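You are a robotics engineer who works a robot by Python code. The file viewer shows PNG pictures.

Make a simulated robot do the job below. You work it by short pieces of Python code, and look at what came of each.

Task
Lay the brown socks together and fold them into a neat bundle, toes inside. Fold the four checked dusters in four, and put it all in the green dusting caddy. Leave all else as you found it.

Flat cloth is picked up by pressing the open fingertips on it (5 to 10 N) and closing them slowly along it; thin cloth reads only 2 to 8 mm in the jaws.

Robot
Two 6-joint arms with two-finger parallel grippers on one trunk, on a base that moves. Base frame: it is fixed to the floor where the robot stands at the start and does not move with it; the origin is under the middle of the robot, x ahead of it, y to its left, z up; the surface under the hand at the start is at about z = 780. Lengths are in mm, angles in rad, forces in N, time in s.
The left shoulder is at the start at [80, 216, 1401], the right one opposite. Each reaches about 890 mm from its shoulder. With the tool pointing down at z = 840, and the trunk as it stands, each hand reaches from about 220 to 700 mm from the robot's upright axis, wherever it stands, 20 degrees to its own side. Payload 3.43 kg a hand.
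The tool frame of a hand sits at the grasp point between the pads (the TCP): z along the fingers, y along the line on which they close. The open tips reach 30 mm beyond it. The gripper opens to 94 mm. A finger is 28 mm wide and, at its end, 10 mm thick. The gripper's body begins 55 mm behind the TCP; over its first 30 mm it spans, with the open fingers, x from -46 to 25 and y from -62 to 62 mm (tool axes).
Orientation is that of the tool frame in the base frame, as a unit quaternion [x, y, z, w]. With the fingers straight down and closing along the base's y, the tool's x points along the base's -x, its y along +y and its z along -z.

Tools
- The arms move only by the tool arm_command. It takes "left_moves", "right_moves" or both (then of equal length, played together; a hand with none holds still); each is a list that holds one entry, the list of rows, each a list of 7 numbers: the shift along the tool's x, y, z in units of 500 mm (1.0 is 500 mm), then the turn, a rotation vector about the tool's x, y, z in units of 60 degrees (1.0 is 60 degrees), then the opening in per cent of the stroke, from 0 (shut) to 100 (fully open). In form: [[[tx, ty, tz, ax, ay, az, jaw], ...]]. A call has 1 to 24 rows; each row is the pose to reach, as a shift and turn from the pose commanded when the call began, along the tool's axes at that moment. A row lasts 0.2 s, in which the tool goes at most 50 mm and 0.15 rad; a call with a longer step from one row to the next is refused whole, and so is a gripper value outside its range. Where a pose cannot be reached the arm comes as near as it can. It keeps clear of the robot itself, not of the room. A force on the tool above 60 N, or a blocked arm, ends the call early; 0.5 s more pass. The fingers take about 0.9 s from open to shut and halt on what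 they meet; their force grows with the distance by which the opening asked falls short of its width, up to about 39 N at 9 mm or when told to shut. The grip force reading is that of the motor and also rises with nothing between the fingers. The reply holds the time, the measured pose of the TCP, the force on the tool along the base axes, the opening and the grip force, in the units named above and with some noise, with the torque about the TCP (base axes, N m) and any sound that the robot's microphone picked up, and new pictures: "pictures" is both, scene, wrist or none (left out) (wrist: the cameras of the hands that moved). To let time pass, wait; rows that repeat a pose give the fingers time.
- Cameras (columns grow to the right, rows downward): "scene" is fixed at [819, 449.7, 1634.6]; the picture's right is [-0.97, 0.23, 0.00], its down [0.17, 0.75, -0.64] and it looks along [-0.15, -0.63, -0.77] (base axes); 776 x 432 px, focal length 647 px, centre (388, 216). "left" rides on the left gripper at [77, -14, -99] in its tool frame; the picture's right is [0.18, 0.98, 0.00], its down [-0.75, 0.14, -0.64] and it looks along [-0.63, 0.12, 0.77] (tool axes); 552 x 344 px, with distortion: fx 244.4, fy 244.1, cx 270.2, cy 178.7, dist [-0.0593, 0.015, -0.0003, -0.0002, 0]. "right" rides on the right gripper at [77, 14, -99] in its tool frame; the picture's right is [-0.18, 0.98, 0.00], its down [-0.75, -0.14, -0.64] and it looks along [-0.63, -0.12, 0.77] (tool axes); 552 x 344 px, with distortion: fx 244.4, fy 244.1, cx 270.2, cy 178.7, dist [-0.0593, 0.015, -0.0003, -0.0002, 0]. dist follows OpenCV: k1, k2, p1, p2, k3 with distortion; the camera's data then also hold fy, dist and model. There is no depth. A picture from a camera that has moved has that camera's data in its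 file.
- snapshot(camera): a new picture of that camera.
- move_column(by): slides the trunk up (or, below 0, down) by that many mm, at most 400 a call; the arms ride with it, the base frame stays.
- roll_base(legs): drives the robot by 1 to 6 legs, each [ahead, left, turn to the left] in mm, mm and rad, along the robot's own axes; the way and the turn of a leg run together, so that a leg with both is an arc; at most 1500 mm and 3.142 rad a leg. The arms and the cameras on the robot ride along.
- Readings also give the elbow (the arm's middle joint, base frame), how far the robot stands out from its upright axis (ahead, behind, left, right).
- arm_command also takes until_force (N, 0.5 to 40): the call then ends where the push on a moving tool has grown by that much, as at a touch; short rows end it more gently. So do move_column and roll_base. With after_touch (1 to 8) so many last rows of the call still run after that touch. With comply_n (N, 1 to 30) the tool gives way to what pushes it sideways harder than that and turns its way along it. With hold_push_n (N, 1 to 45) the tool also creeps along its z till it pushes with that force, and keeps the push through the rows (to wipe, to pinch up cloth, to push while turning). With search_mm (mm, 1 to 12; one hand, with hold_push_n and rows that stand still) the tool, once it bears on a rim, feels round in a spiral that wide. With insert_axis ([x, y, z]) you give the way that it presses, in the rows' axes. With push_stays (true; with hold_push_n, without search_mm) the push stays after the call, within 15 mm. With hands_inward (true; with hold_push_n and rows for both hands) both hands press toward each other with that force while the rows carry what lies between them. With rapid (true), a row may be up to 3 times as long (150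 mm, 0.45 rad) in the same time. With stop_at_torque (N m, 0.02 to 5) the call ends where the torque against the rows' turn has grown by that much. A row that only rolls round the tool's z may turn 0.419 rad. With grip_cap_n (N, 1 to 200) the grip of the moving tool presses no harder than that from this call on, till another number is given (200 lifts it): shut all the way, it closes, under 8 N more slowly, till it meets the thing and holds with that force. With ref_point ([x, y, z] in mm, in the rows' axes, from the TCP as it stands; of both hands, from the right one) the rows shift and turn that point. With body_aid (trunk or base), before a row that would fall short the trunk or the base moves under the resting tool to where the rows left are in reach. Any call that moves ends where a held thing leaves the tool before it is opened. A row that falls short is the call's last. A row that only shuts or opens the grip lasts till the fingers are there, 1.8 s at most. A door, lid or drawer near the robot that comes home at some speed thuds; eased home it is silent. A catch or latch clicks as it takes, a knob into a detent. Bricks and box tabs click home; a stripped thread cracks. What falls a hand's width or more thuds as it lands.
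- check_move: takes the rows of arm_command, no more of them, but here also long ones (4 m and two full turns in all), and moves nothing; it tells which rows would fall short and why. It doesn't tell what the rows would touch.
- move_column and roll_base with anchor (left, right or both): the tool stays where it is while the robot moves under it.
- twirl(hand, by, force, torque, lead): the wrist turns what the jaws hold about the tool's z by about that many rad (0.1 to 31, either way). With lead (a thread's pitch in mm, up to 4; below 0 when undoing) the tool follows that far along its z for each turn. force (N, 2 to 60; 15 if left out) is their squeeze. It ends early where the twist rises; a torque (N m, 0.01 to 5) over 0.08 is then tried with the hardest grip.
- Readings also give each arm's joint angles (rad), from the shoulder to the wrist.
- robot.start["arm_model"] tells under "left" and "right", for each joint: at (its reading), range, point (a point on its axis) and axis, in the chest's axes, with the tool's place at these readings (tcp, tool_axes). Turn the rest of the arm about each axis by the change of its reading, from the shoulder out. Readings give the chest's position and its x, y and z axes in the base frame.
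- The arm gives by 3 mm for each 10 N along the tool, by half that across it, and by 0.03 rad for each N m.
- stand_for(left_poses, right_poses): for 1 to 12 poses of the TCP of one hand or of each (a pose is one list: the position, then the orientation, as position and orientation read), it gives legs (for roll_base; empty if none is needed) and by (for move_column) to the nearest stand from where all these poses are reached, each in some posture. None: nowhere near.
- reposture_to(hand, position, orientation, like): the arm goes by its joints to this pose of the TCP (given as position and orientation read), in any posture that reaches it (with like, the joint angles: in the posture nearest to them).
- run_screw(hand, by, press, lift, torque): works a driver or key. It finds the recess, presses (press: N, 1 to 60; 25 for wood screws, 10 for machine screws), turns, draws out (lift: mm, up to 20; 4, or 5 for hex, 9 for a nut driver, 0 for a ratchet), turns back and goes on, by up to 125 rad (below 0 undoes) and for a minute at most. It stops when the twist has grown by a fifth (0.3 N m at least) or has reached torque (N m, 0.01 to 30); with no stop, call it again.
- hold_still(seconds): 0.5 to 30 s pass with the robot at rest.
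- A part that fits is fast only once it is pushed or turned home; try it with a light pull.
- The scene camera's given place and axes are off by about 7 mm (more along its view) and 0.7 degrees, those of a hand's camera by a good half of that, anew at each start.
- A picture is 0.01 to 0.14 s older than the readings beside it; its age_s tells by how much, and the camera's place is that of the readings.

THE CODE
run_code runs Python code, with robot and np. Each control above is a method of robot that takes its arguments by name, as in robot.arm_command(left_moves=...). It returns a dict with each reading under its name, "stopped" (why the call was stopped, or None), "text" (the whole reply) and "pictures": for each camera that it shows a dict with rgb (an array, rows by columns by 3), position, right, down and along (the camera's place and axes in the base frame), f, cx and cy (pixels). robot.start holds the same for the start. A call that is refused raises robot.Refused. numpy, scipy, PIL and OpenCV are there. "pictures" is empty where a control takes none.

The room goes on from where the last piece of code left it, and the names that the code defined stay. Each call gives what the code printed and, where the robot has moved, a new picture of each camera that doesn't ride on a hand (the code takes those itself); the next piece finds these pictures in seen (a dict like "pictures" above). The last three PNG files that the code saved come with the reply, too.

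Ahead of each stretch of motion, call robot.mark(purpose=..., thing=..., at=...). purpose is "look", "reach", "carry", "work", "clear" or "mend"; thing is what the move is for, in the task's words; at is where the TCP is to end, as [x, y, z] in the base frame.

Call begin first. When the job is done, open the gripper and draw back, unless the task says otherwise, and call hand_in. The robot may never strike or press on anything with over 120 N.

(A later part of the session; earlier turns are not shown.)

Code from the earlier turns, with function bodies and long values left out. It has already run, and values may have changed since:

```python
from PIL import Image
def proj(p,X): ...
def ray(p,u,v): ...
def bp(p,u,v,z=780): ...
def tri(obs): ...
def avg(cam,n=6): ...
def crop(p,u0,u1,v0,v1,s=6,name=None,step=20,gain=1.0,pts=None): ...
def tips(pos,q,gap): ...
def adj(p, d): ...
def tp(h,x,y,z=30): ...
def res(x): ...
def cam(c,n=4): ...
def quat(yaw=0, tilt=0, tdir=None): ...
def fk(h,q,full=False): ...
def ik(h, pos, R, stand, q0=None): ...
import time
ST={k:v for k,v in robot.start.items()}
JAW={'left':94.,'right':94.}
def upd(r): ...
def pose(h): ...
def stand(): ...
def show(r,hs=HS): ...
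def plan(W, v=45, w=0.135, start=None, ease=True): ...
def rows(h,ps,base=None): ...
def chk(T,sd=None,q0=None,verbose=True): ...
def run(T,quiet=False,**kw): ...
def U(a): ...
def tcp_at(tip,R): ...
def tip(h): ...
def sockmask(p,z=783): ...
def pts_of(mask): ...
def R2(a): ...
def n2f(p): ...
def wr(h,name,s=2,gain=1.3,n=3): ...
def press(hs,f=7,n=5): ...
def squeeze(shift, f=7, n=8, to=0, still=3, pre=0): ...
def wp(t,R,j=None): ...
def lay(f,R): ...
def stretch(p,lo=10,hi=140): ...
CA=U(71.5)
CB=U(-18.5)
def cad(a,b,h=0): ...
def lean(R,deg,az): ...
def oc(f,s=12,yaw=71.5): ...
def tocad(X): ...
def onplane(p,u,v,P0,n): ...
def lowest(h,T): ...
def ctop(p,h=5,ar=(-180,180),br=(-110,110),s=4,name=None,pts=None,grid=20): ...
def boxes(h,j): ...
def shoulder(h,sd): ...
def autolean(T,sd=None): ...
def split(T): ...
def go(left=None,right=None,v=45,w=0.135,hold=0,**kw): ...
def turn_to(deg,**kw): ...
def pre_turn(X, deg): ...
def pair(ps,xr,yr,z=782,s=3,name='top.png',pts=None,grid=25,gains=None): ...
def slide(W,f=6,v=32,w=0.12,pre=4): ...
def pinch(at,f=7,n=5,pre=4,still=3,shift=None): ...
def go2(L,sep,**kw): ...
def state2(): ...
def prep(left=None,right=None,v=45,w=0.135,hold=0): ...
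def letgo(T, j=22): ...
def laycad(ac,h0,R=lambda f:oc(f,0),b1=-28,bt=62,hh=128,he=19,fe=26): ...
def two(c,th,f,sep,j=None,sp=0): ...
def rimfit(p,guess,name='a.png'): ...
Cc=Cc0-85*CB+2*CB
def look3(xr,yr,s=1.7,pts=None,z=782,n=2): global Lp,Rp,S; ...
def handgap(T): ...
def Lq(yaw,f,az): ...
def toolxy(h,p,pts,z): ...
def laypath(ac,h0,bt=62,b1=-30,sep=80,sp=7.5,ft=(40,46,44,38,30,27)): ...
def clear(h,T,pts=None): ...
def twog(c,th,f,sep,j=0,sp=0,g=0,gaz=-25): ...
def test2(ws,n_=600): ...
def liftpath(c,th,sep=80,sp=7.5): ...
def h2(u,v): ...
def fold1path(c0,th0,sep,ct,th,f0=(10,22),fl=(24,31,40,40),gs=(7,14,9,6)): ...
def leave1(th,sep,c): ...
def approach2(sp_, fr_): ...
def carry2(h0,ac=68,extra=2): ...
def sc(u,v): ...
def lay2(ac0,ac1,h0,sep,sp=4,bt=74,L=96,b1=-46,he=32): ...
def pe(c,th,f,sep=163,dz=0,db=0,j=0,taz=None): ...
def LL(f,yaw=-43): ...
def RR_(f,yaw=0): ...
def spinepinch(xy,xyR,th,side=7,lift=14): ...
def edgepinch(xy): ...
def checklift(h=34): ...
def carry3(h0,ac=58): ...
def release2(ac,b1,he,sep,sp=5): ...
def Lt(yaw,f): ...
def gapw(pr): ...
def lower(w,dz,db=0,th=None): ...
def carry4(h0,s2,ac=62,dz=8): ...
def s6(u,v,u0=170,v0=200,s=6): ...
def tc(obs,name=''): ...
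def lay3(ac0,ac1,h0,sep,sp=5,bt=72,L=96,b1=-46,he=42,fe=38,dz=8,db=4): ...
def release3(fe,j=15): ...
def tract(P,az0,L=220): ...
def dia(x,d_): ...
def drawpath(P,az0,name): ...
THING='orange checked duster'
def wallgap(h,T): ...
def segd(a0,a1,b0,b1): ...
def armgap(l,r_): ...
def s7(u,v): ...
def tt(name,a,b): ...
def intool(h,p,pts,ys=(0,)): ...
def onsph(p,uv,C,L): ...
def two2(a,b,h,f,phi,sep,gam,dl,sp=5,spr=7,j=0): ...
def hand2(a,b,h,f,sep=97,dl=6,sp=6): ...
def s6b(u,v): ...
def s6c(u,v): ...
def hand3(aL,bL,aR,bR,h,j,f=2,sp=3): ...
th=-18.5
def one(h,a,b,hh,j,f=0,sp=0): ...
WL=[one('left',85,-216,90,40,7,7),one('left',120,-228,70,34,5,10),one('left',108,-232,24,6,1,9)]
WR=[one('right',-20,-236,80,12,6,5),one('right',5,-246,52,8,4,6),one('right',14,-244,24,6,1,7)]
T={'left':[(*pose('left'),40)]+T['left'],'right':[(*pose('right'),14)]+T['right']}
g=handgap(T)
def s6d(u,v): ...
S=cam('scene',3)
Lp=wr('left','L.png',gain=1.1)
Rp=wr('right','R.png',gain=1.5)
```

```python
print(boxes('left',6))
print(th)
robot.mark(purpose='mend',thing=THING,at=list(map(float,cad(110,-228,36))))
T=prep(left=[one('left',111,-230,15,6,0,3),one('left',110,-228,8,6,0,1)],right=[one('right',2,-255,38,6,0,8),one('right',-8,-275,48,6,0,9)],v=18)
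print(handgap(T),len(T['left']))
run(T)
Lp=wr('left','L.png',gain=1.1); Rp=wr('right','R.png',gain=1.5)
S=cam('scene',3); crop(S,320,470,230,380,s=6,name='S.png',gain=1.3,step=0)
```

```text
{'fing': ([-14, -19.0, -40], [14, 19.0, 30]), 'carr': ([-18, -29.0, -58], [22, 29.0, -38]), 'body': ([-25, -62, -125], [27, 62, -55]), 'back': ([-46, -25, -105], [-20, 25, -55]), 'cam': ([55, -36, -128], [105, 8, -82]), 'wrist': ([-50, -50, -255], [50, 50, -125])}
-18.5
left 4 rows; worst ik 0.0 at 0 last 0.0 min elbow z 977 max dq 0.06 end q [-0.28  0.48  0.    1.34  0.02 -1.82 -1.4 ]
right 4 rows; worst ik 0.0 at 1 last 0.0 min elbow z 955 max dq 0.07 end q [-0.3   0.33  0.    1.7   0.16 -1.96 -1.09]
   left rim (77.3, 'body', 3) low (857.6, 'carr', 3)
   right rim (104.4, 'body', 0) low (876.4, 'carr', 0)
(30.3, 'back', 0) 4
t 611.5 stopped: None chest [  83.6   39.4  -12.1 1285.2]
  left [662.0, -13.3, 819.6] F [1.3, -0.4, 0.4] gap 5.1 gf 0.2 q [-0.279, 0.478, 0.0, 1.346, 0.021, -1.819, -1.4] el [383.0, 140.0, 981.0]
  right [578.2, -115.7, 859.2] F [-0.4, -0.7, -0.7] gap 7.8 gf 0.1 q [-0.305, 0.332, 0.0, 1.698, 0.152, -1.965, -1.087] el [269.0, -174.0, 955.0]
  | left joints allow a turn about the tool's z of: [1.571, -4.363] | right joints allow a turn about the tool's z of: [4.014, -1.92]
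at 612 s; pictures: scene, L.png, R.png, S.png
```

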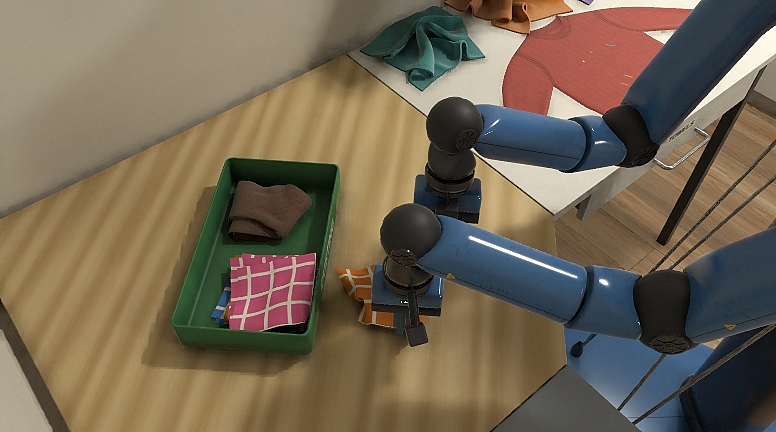

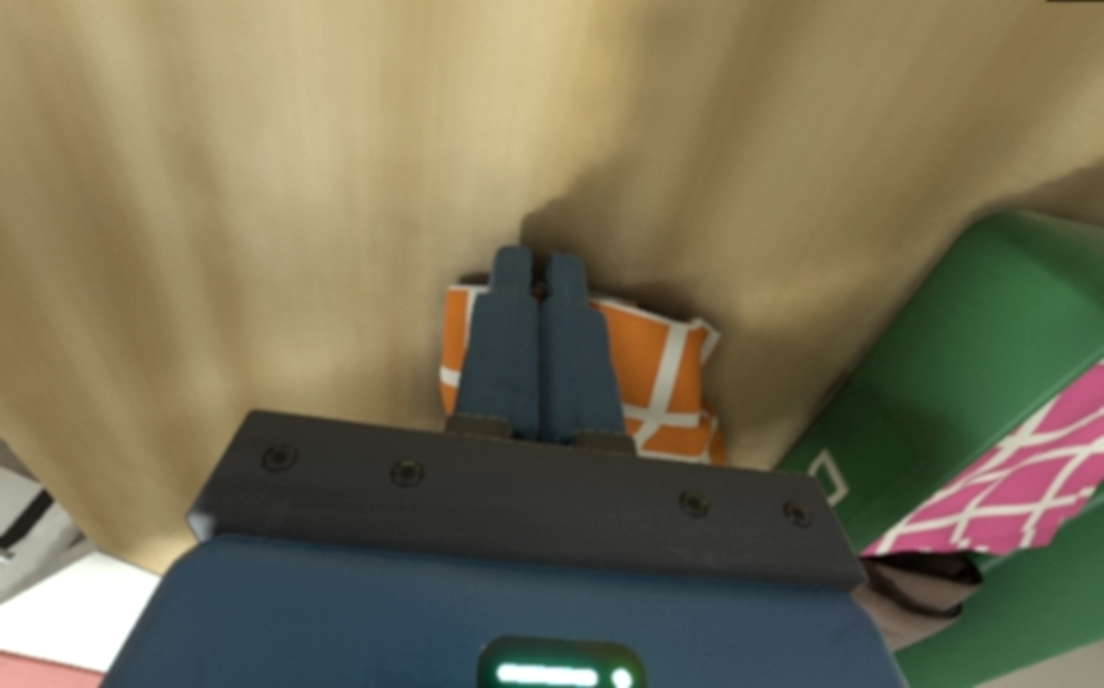

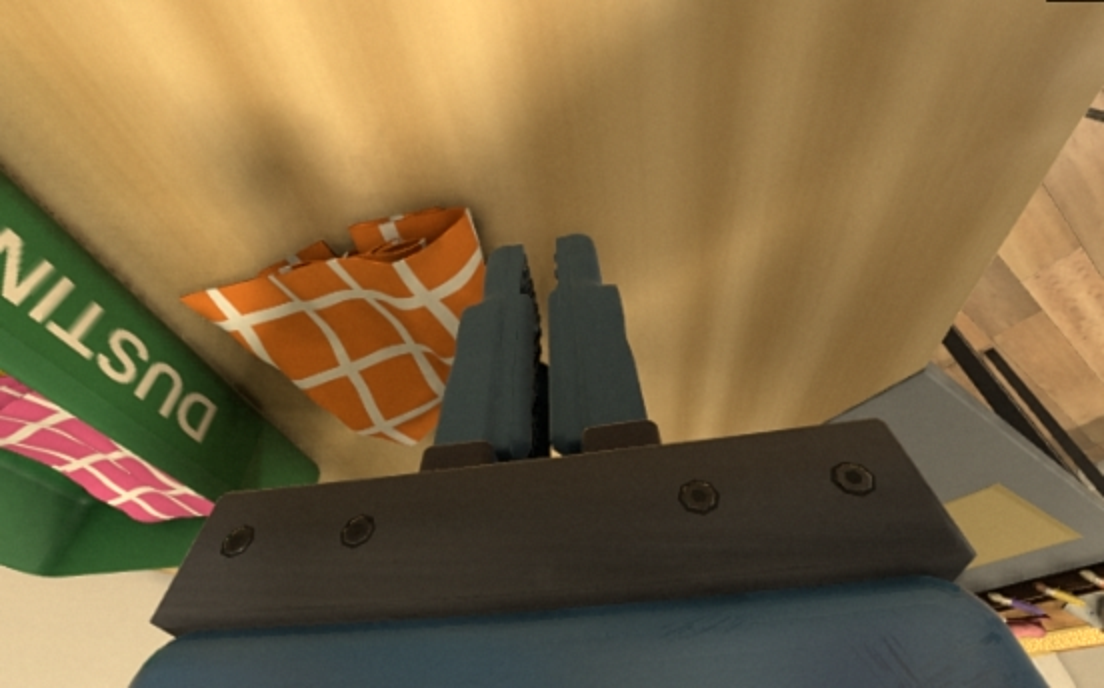

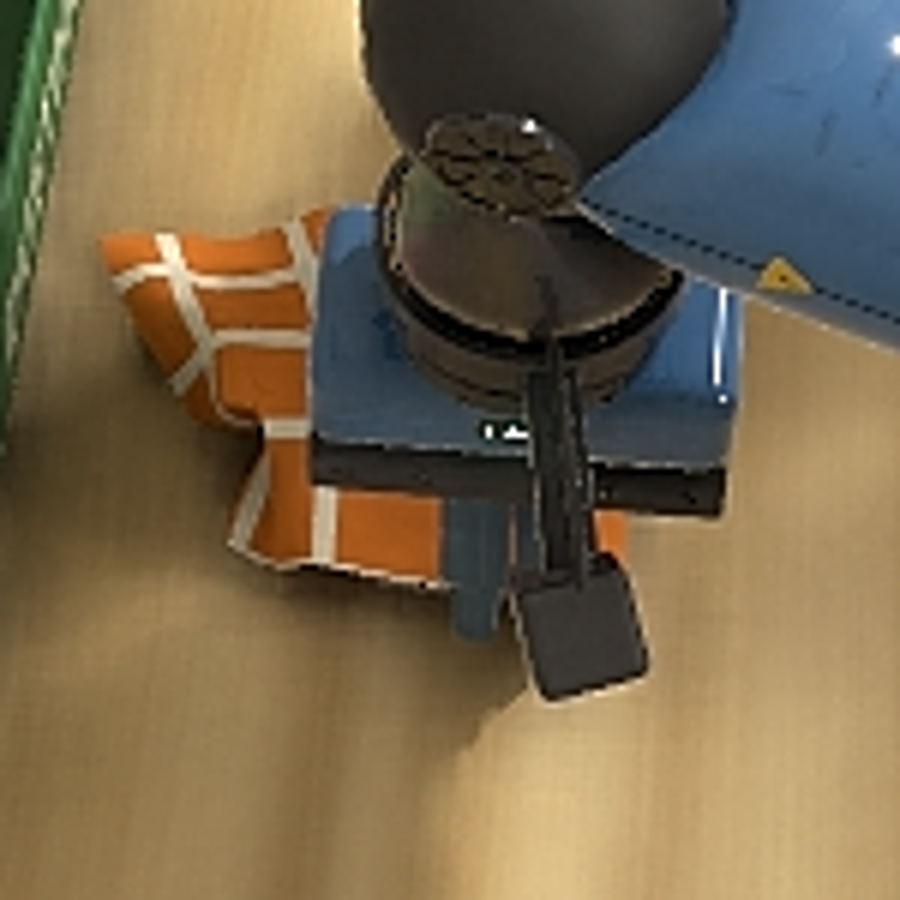

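```python
Lp=cam('left',5); crop(Lp,210,380,110,240,s=8,name='L.png',gain=1.4,step=0)
Rp=cam('right',5); crop(Rp,80,260,90,230,s=7,name='R.png',gain=1.7,step=0)
S=cam('scene',5)
for (u,v) in [(298,150),(320,155),(345,161),(226,144)]:
    print([tocad(bp(Lp,u,v,z)).round(0) for z in (783,790,796)])
```

```text
[array([ 105., -204.,    1.]), array([ 109., -206.,    8.]), array([ 113., -208.,   14.])]
[array([ 104., -188.,    1.]), array([ 108., -191.,    8.]), array([ 112., -193.,   14.])]
[array([ 102., -169.,    1.]), array([ 107., -173.,    8.]), array([ 111., -176.,   14.])]
[array([ 101., -253.,    1.]), array([ 106., -253.,    8.]), array([ 110., -252.,   14.])]
at 612 s; pictures: L.png, R.png
```

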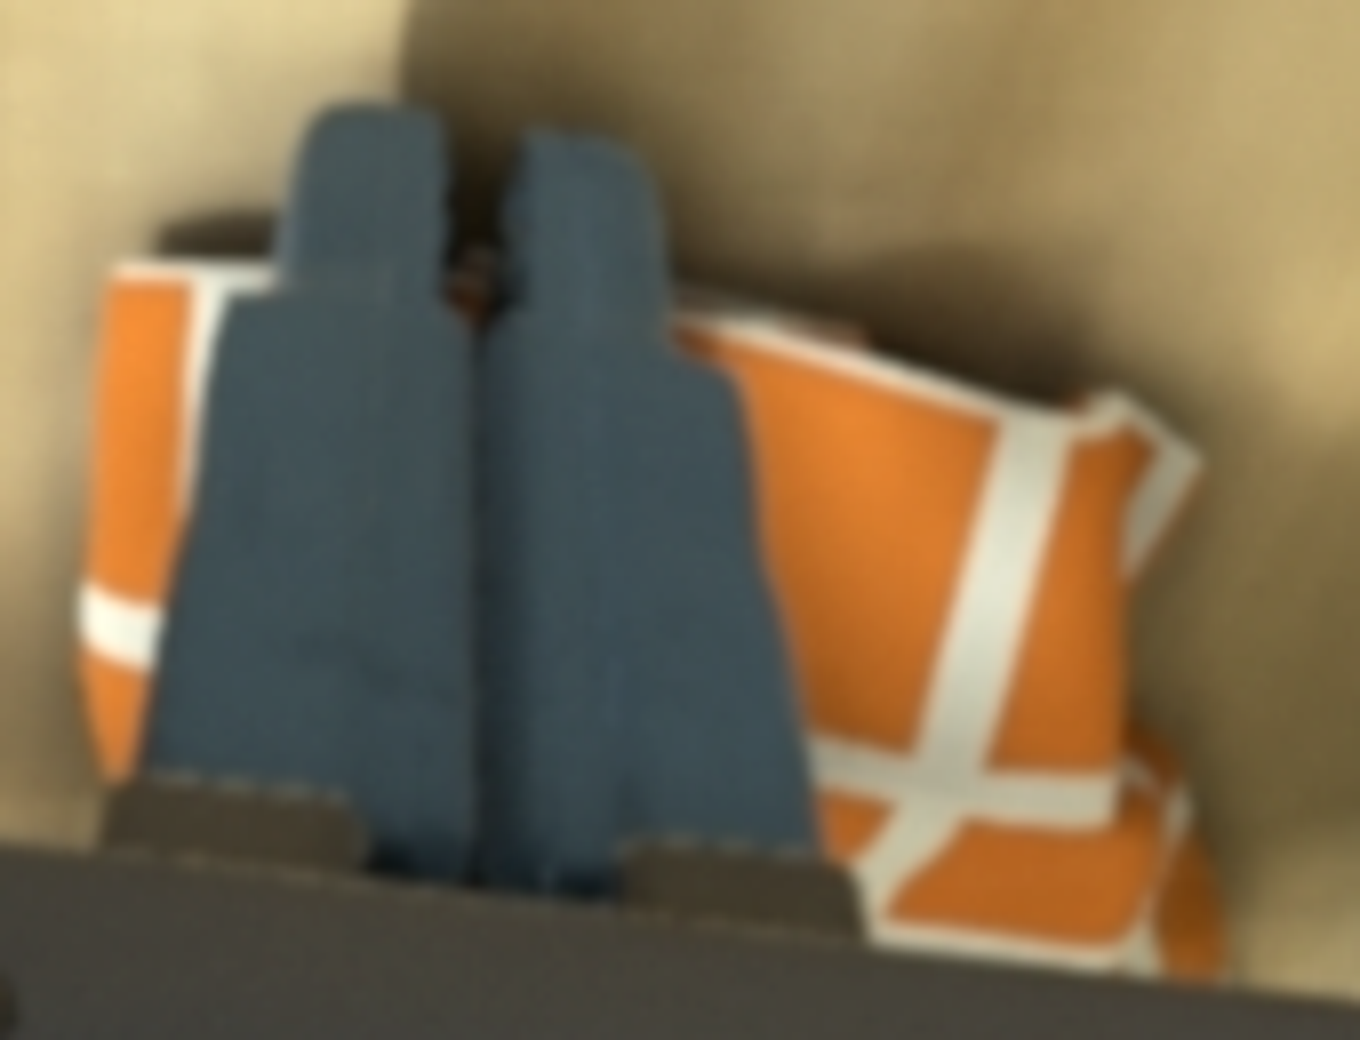

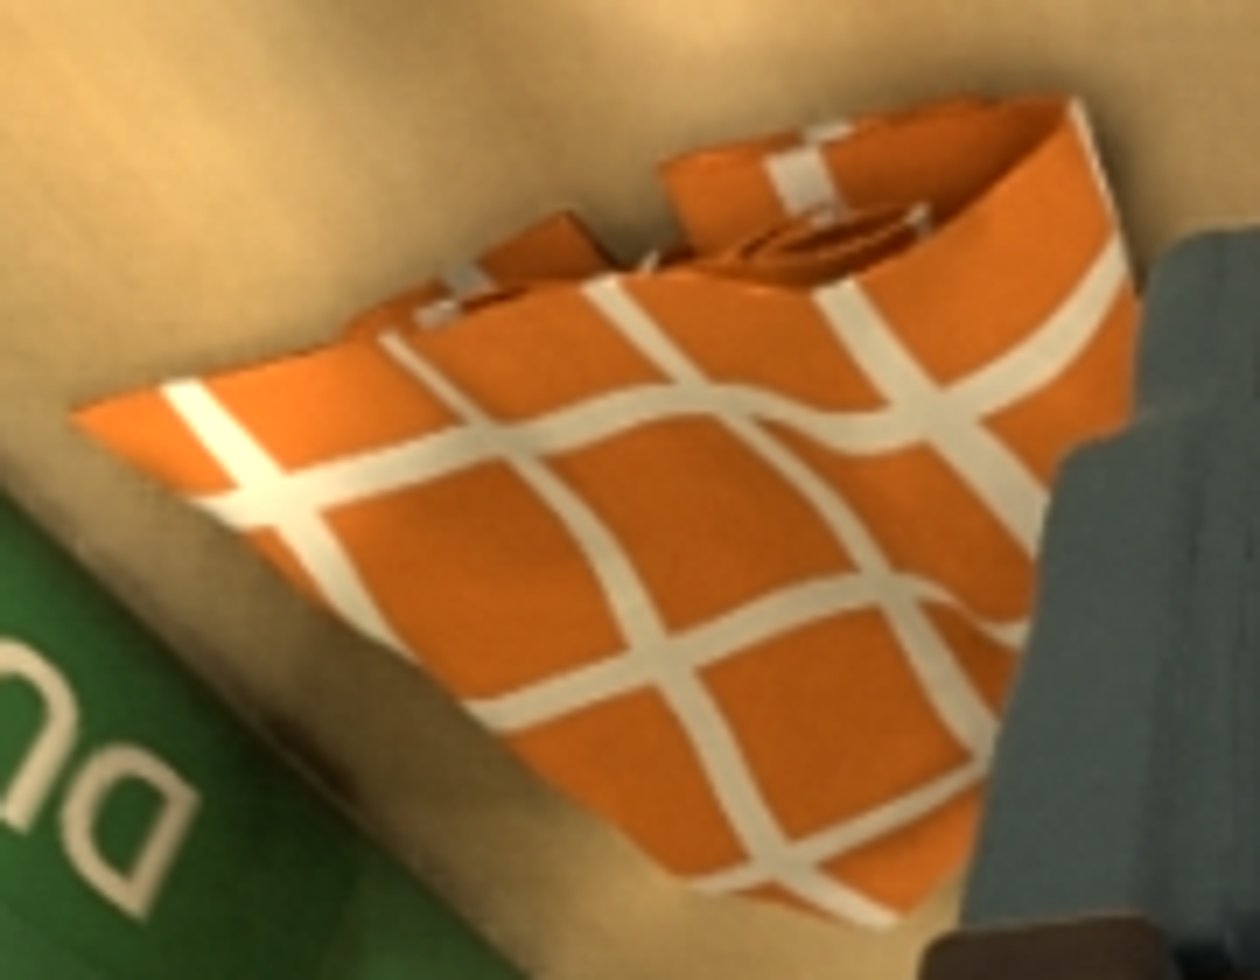

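```python
def r7(u,v): return 80+u/7-.5,90+v/7-.5
for n,(u,v) in dict(foldc=(660,165),l7=(790,150),l7low=(825,128),hem=(975,95),main=(1075,100),top4=(825,290),top3=(595,282),mid=(925,208),midf=(720,262),farin=(570,212),farout=(75,412)).items():
    print(n,[tocad(bp(Rp,*r7(u,v),z)).round(0) for z in (783,787,792,800)])
print(tocad(Rp['position']),tocad(Lp['position']))
```

```text
foldc [array([ -12., -201.,    1.]), array([ -15., -203.,    5.]), array([ -17., -206.,   10.]), array([ -22., -210.,   18.])]
l7 [array([ -11., -215.,    1.]), array([ -13., -217.,    5.]), array([ -16., -219.,   10.]), array([ -21., -223.,   18.])]
l7low [array([ -13., -220.,    1.]), array([ -15., -222.,    5.]), array([ -18., -224.,   10.]), array([ -22., -227.,   18.])]
hem [array([ -13., -237.,    1.]), array([ -15., -238.,    5.]), array([ -18., -240.,   10.]), array([ -23., -242.,   18.])]
main [array([ -10., -247.,    1.]), array([ -13., -248.,    5.]), array([ -16., -249.,   10.]), array([ -20., -251.,   18.])]
top4 [array([   7., -212.,    1.]), array([   4., -214.,    5.]), array([   1., -216.,   10.]), array([  -4., -220.,   18.])]
top3 [array([   0., -187.,    1.]), array([  -2., -189.,    5.]), array([  -5., -192.,   10.]), array([ -10., -197.,   18.])]
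mid [array([  -1., -227.,    1.]), array([  -3., -228.,    5.]), array([  -7., -230.,   10.]), array([ -12., -233.,   18.])]
midf [array([   1., -202.,    1.]), array([  -2., -204.,    5.]), array([  -5., -207.,   10.]), array([ -10., -211.,   18.])]
farin [array([  -9., -189.,    1.]), array([ -11., -191.,    5.]), array([ -14., -194.,   10.]), array([ -19., -199.,   18.])]
farout [array([   4., -114.,    1.]), array([   1., -119.,    5.]), array([  -2., -124.,   10.]), array([  -7., -133.,   18.])]
[-101.39 -286.32  160.57] [ 195.34 -240.2   139.42]
at 612 s; pictures: none, as the robot has not moved
```

```python
robot.mark(purpose='mend',thing=THING,at=list(map(float,cad(116,-219,35))))
T=prep(left=[one('left',114,-226,15,6,0,0),one('left',121,-221,12,6,0,-1),one('left',117,-219,6,6,0,-1)],
       right=[one('right',-16,-240,36,6,0,4),one('right',-24,-214,16,6,0,0),one('right',-21,-211,6,6,0,-1)],v=[24,20,10])
print(handgap(T),len(T['left']))
run(T)
Lp=cam('left',5); crop(Lp,200,390,100,240,s=7,name='L.png',gain=1.4,step=0)
Rp=cam('right',5); crop(Rp,130,380,90,240,s=5,name='R.png',gain=1.7,step=0)
S=cam('scene',3); crop(S,320,470,230,380,s=6,name='S.png',gain=1.3,step=0)
```

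```text
left 6 rows; worst ik 0.0 at 5 last 0.0 min elbow z 982 max dq 0.02 end q [-0.28  0.51  0.    1.29 -0.02 -1.8  -1.41]
right 6 rows; worst ik 0.0 at 4 last 0.0 min elbow z 960 max dq 0.1 end q [-0.3   0.5   0.    1.31 -0.02 -1.81 -1.16]
   left rim (68.3, 'body', 5) low (855.7, 'carr', 5)
   right rim (61.1, 'body', 5) low (855.7, 'carr', 5)
(28.1, 'wrist', 5) 6
t 613.4 stopped: None chest [  83.7   39.4  -12.1 1285.2]
  left [672.8, -10.6, 818.3] F [0.5, -1.4, -1.4] gap 5.1 gf 0.0 q [-0.279, 0.51, 0.0, 1.292, -0.016, -1.805, -1.407] el [391.0, 135.0, 987.0]
  right [637.4, -143.0, 818.1] F [-1.1, 1.4, 1.4] gap 0.0 gf 0.0 q [-0.302, 0.501, 0.0, 1.306, -0.014, -1.813, -1.157] el [322.0, -169.0, 985.0]
  | left joints allow a turn about the tool's z of: [1.571, -4.363] | right joints allow a turn about the tool's z of: [4.014, -1.745]
at 614 s; pictures: scene, L.png, R.png, S.png
```

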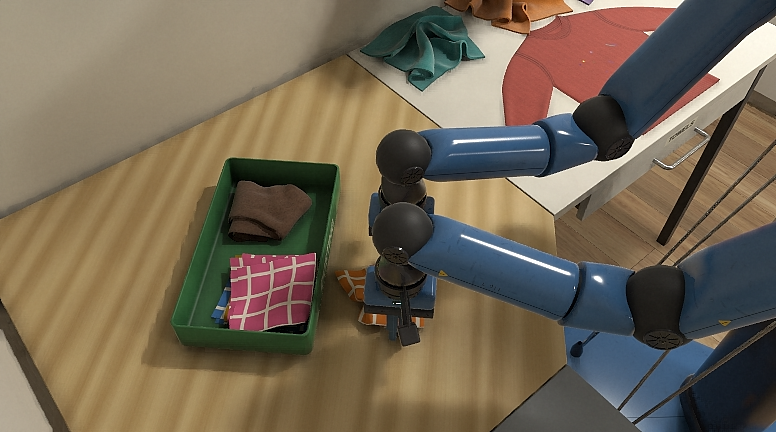

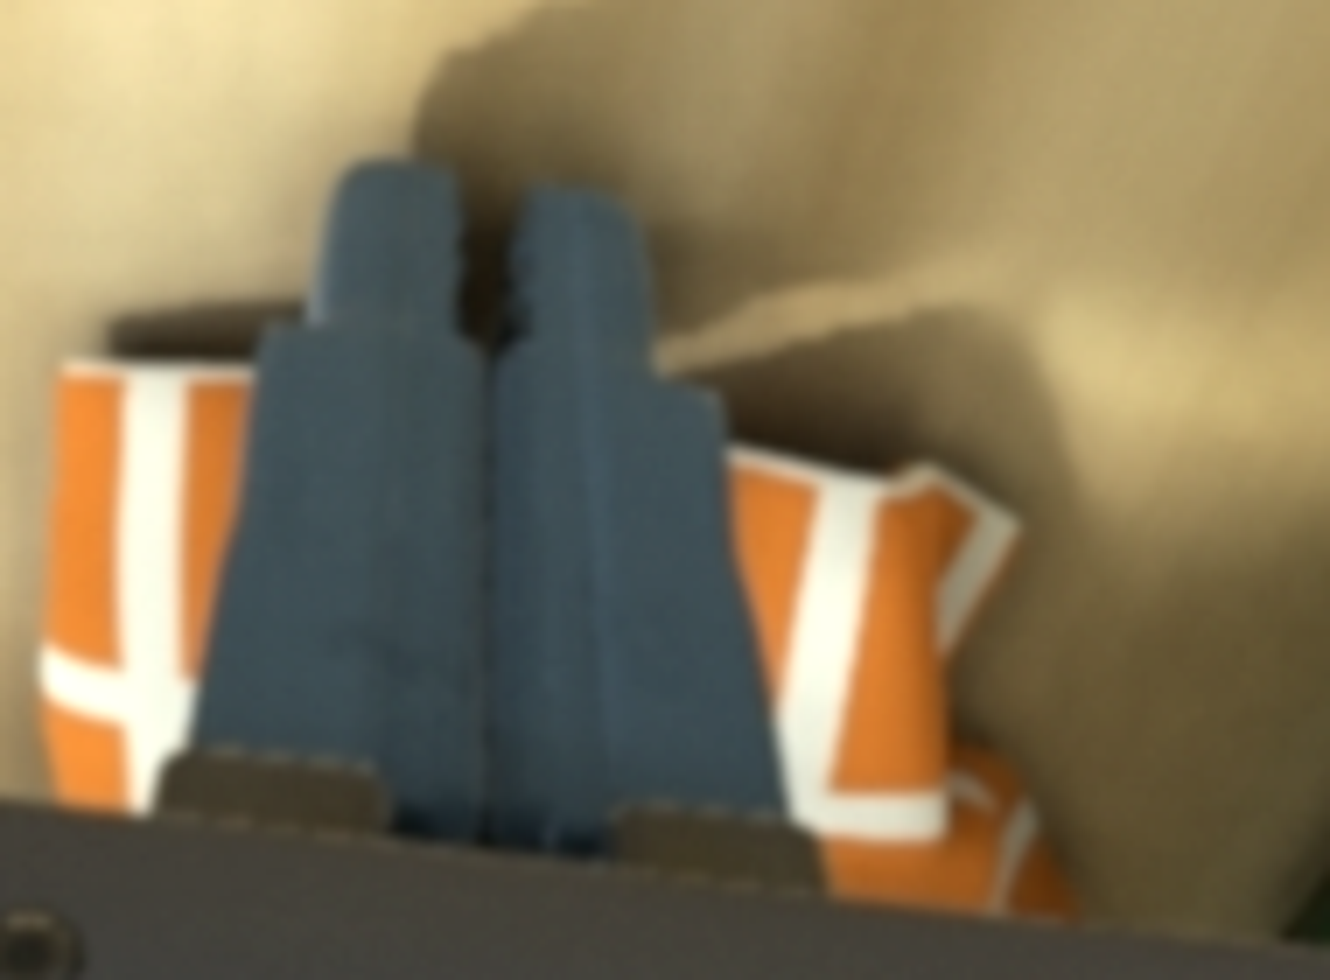

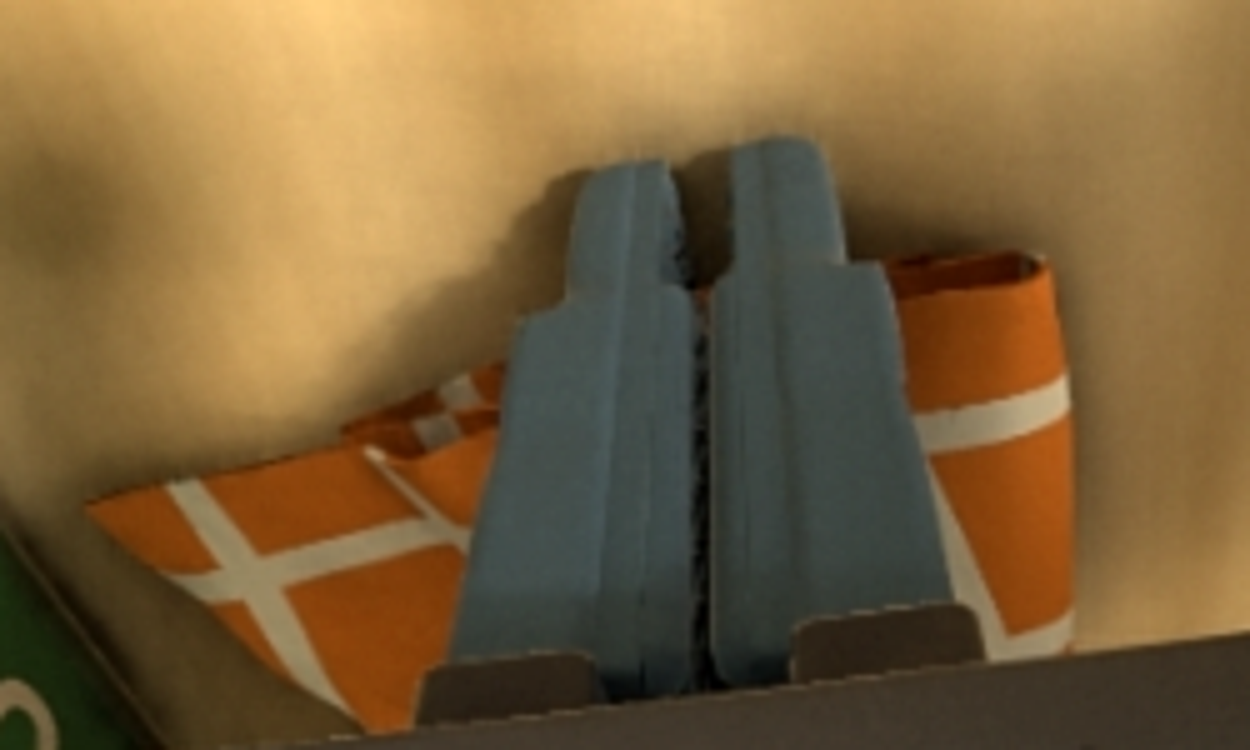

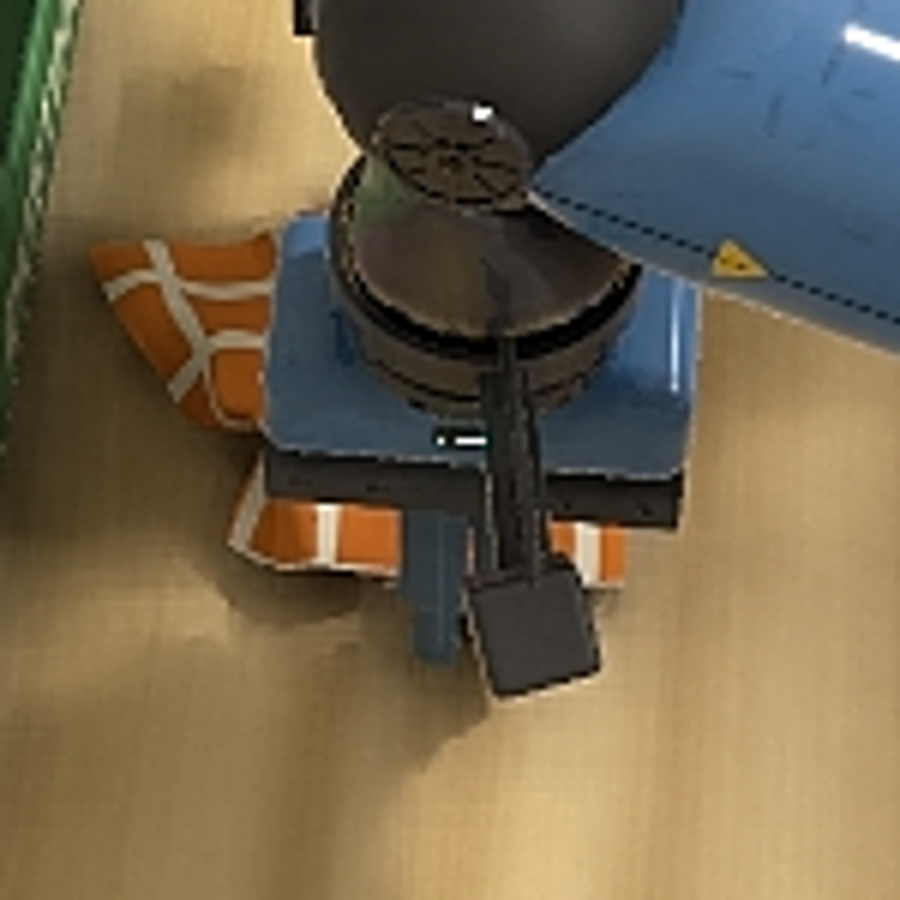

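```python
robot.mark(purpose='mend',thing=THING,at=list(map(float,cad(116,-280,32))))
slide({'left':[one('left',116,-278,4,6,0,-1)],'right':[one('right',-21,-270,4,6,0,-1)]},v=18,pre=4)
print(tocad(tip('left')),tocad(tip('right')))
Lp=wr('left','L.png',gain=1.2); Rp=wr('right','R.png',gain=1.6)
S=cam('scene',3); crop(S,320,490,230,380,s=6,name='S.png',gain=1.3,step=0)
```

```text
left 9 rows; worst ik 0.0 at 4 last 0.0 min elbow z 956 max dq 0.07 end q [-0.3   0.34  0.    1.55 -0.02 -1.89 -1.39]
right 9 rows; worst ik 0.0 at 8 last 0.0 min elbow z 957 max dq 0.06 end q [-0.35  0.34  0.    1.55 -0.02 -1.9  -1.11]
t 615.8 stopped: None chest [  82.    39.6  -12.1 1285.3]
  left [617.2, 6.1, 813.3] F [3.5, -0.8, 7.8] gap 5.1 gf 0.5 q [-0.302, 0.342, 0.0, 1.539, -0.019, -1.88, -1.386] el [343.0, 157.0, 956.0]
  right [581.4, -124.6, 812.3] F [2.7, -1.8, 8.5] gap 5.8 gf 0.1 q [-0.351, 0.34, 0.0, 1.538, -0.012, -1.878, -1.11] el [271.0, -166.0, 956.0]
  | left joints allow a turn about the tool's z of: [1.571, -4.363] | right joints allow a turn about the tool's z of: [4.014, -1.745]
[ 115.4  -276.67    1.31] [ -20.76 -269.1     0.3 ]
at 616 s; pictures: scene, L.png, R.png, S.png
```

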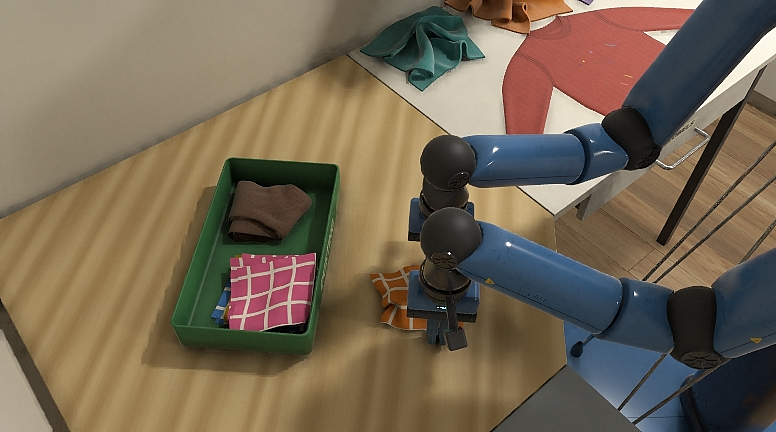

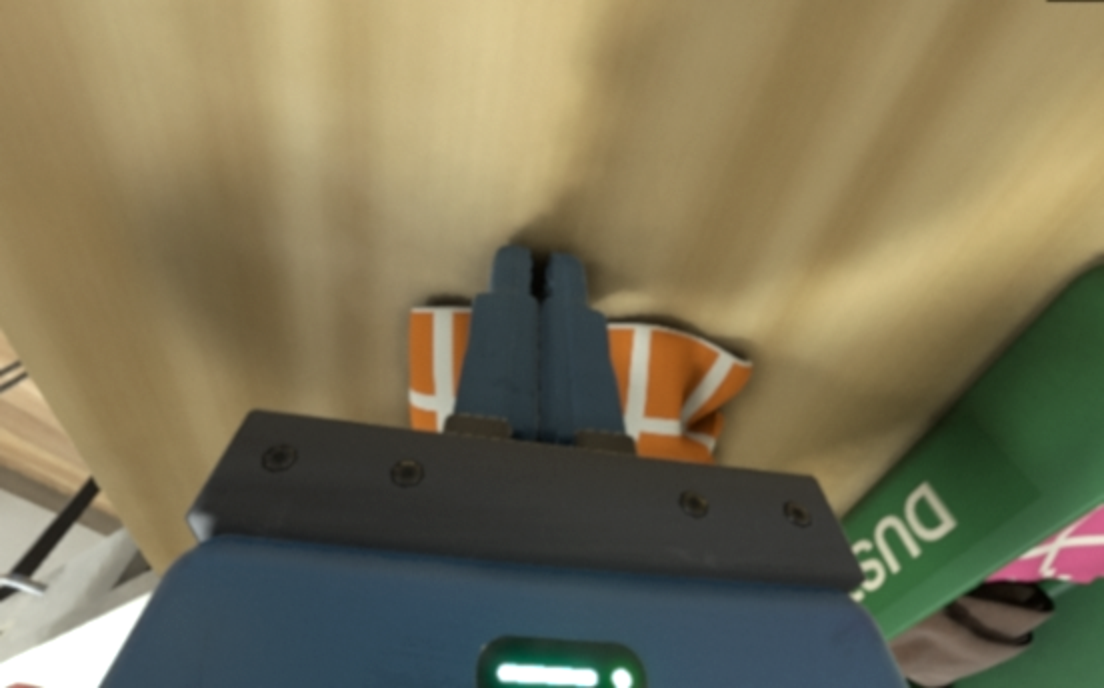

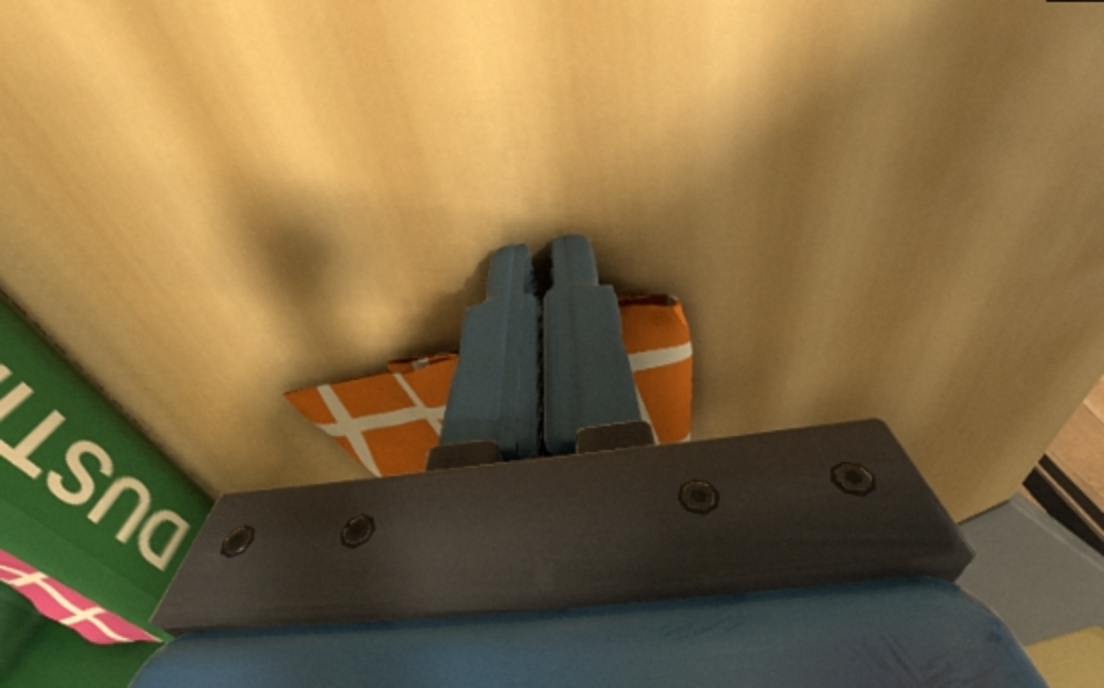

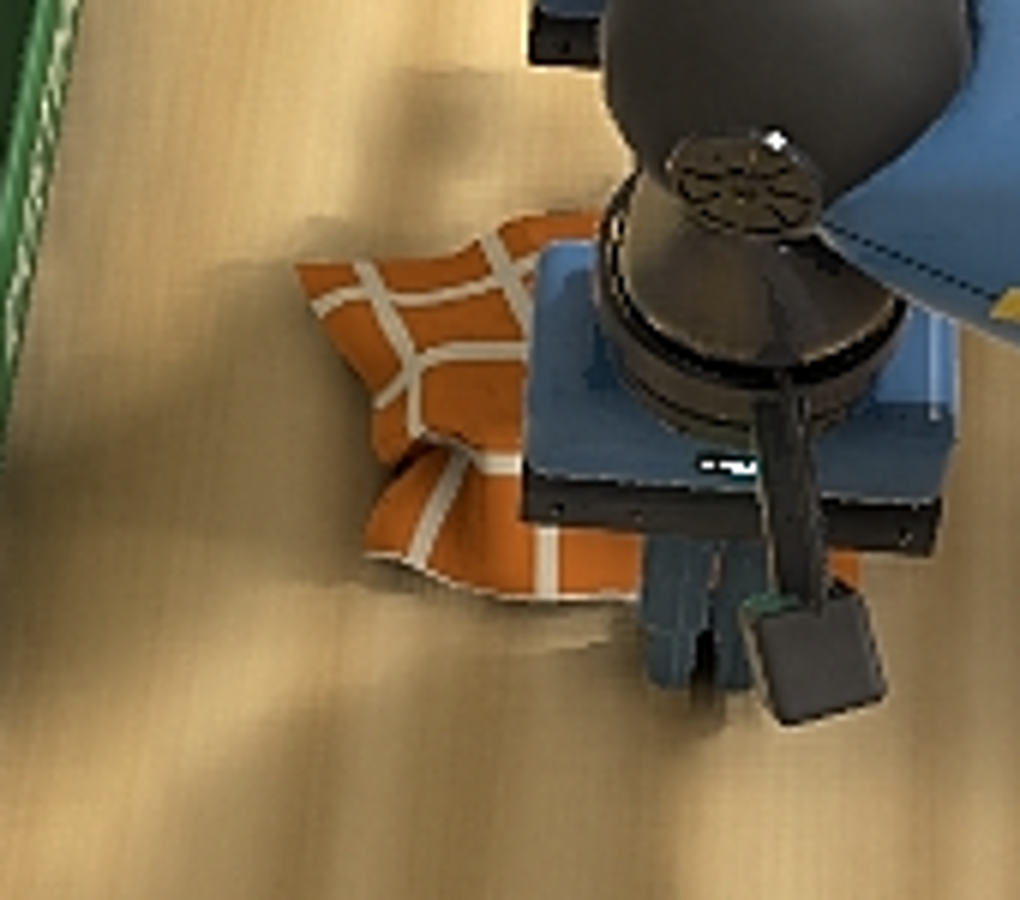

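```python
for n,(u,v) in dict(fsc=(365,553),l1s=(415,567),l2s=(547,598),wave=(425,437),foc=(295,263),l1f=(362,262),l2f=(487,232),hemmid=(375,410),l1x=(465,455)).items():
    print(n,[tocad(bp(S,*s6(u,v,320,230),z)).round(0) for z in (784,792)])
for n,(u,v) in dict(fsc=(752,365),l1s=(730,356),l2s=(643,324),l4s=(443,308),main=(412,308)).items():
    print(n,[tocad(bp(Lp,*h2(u,v),z)).round(0) for z in (784,792)])
for n,(u,v) in dict(foc=(285,393),l1f=(322,386),tuck=(388,362),main=(678,297)).items():
    print(n,[tocad(bp(Rp,*h2(u,v),z)).round(0) for z in (784,792)])
```

```text
fsc [array([  98., -191.,    2.]), array([ 103., -192.,   10.])]
l1s [array([ 101., -204.,    2.]), array([ 105., -205.,   10.])]
l2s [array([ 106., -238.,    2.]), array([ 111., -238.,   10.])]
wave [array([  62., -204.,    2.]), array([  67., -204.,   10.])]
foc [array([  12., -165.,    2.]), array([  17., -165.,   10.])]
l1f [array([  10., -182.,    2.]), array([  15., -183.,   10.])]
l2f [array([  -3., -215.,    2.]), array([   2., -215.,   10.])]
hemmid [array([  55., -190.,    2.]), array([  61., -190.,   10.])]
l1x [array([  67., -214.,    2.]), array([  72., -214.,   10.])]
fsc [array([  99., -192.,    2.]), array([ 105., -198.,   10.])]
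l1s [array([ 101., -202.,    2.]), array([ 107., -207.,   10.])]
l2s [array([ 109., -237.,    2.]), array([ 114., -240.,   10.])]
l4s [array([ 103., -304.,    2.]), array([ 109., -303.,   10.])]
main [array([ 101., -314.,    2.]), array([ 107., -312.,   10.])]
foc [array([   6., -168.,    2.]), array([  -0., -175.,   10.])]
l1f [array([   5., -183.,    2.]), array([  -1., -189.,   10.])]
tuck [array([  -1., -210.,    2.]), array([  -7., -215.,   10.])]
main [array([  -9., -306.,    2.]), array([ -15., -305.,   10.])]
at 616 s; pictures: none, as the robot has not moved
```

```python
robot.mark(purpose='mend',thing=THING,at=list(map(float,cad(91,-207,36))))
T=prep(left=[one('left',120,-274,16,6,0,1),one('left',104,-232,26,6,0,5),one('left',92,-209,16,6,0,5),one('left',91,-208,7,6,0,4)],v=[16,30,24,12])
TT={'left':T['left'],'right':[(*pose('right'),JAW['right'])]*len(T['left'])}
g=handgap(TT); print(g); assert g[0]>3
run(T)
print(ST['right_force'] if 'right_force' in ST else [k for k in ST if 'force' in k])
Lp=wr('left','L.png',gain=1.2); Rp=wr('right','R.png',gain=1.6)
```

```text
left 6 rows; worst ik 0.0 at 3 last 0.0 min elbow z 957 max dq 0.11 end q [-0.28  0.55  0.    1.22  0.07 -1.76 -1.38]
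   left rim (58.1, 'body', 5) low (855.3, 'carr', 5)
(22.3, 'wrist', 5)
t 617.8 stopped: None chest [  82.9   39.7  -12.1 1285.2]
  left [674.6, -35.1, 814.9] F [0.6, -0.7, 0.0] gap 5.1 gf 0.0 q [-0.284, 0.546, 0.0, 1.218, 0.072, -1.758, -1.386] el [400.0, 129.0, 995.0]
  | left joints allow a turn about the tool's z of: [1.571, -4.363]
['left_wrist_force', 'left_gripper_force', 'right_wrist_force', 'right_gripper_force', 'left_mean force', 'right_mean force']
at 618 s; pictures: scene, L.png, R.png
```

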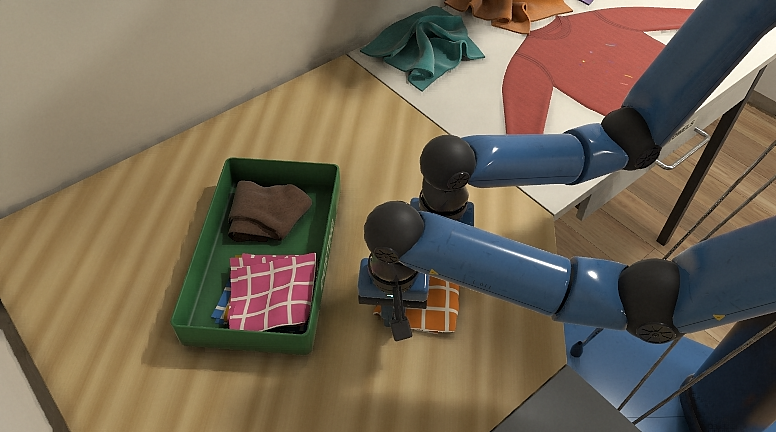

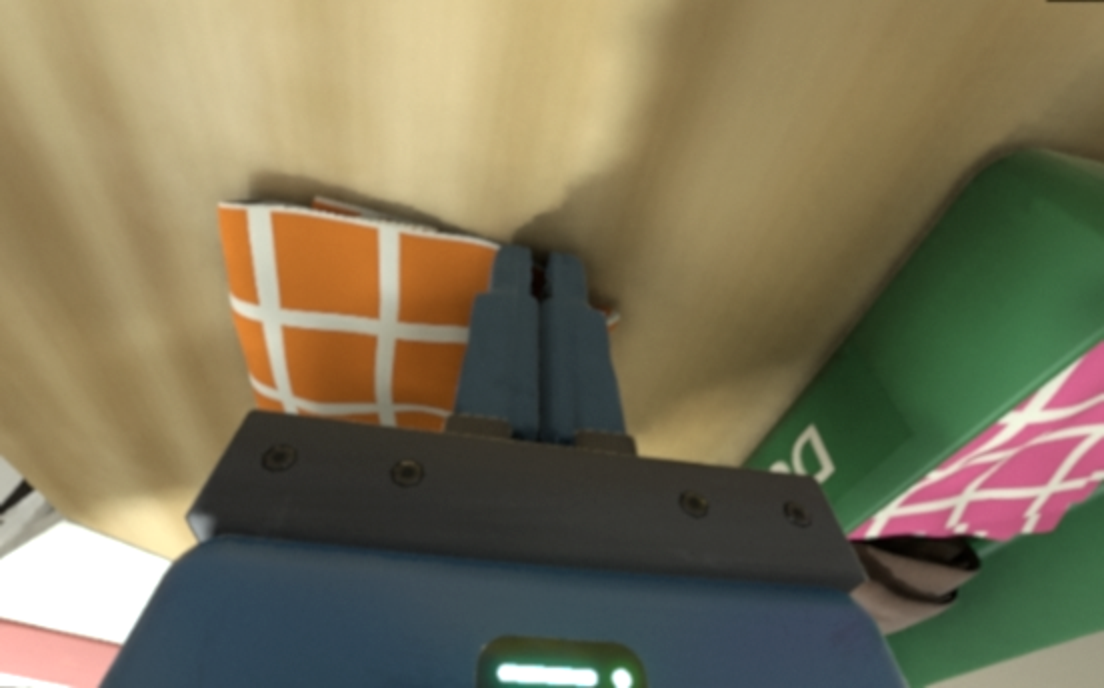

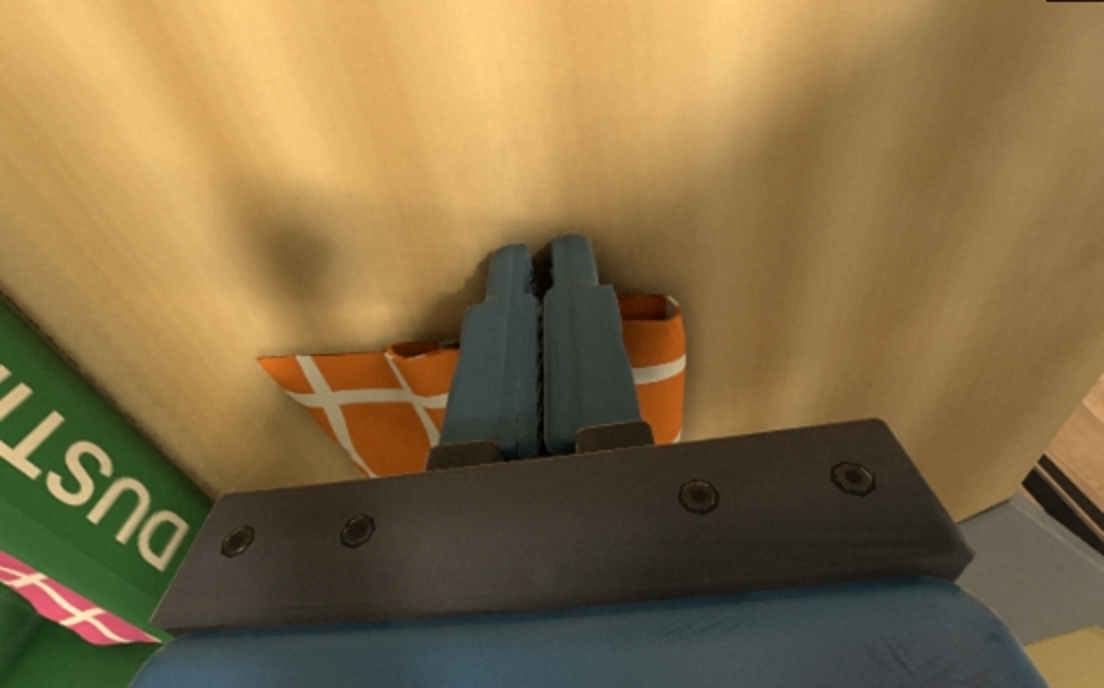

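```python
print(ST['right_wrist_force'])
robot.mark(purpose='mend',thing=THING,at=list(map(float,cad(93,-145,32))))
slide({'left':[one('left',94,-146,3,6,0,3)],'right':[one('right',-22,-338,0,6,0,-1)]},v=18,pre=3)
print(tocad(tip('left')),tocad(tip('right')))
Lp=wr('left','L.png',gain=1.2); Rp=wr('right','R.png',gain=1.6)
S=cam('scene',3); crop(S,320,520,230,380,s=6,name='S.png',gain=1.3,step=0)
```

```text
[1.8, -1.7, 8.4]
left 8 rows; worst ik 0.0 at 0 last 0.0 min elbow z 995 max dq 0.12 end q [-0.27  0.79  0.    0.79  0.05 -1.57 -1.41]
right 8 rows; worst ik 0.0 at 3 last 0.0 min elbow z 935 max dq 0.06 end q [-0.42  0.18  0.    1.76 -0.02 -1.95 -1.04]
t 619.9 stopped: None chest [  81.8   39.7  -12.1 1285.2]
  left [733.0, -54.7, 812.0] F [-4.9, 0.0, 6.0] gap 4.8 gf 0.1 q [-0.272, 0.787, 0.0, 0.775, 0.054, -1.559, -1.415] el [457.0, 103.0, 1056.0]
  right [514.8, -103.6, 812.0] F [3.1, -0.9, 4.5] gap 6.5 gf 2.2 q [-0.429, 0.175, 0.0, 1.772, -0.024, -1.948, -1.042] el [213.0, -167.0, 935.0]
  | left joints allow a turn about the tool's z of: [1.571, -4.363] | right joints allow a turn about the tool's z of: [4.014, -1.92]
[  92.35 -147.77    0.04] [ -22.26 -338.83    0.01]
at 620 s; pictures: scene, L.png, R.png, S.png
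```

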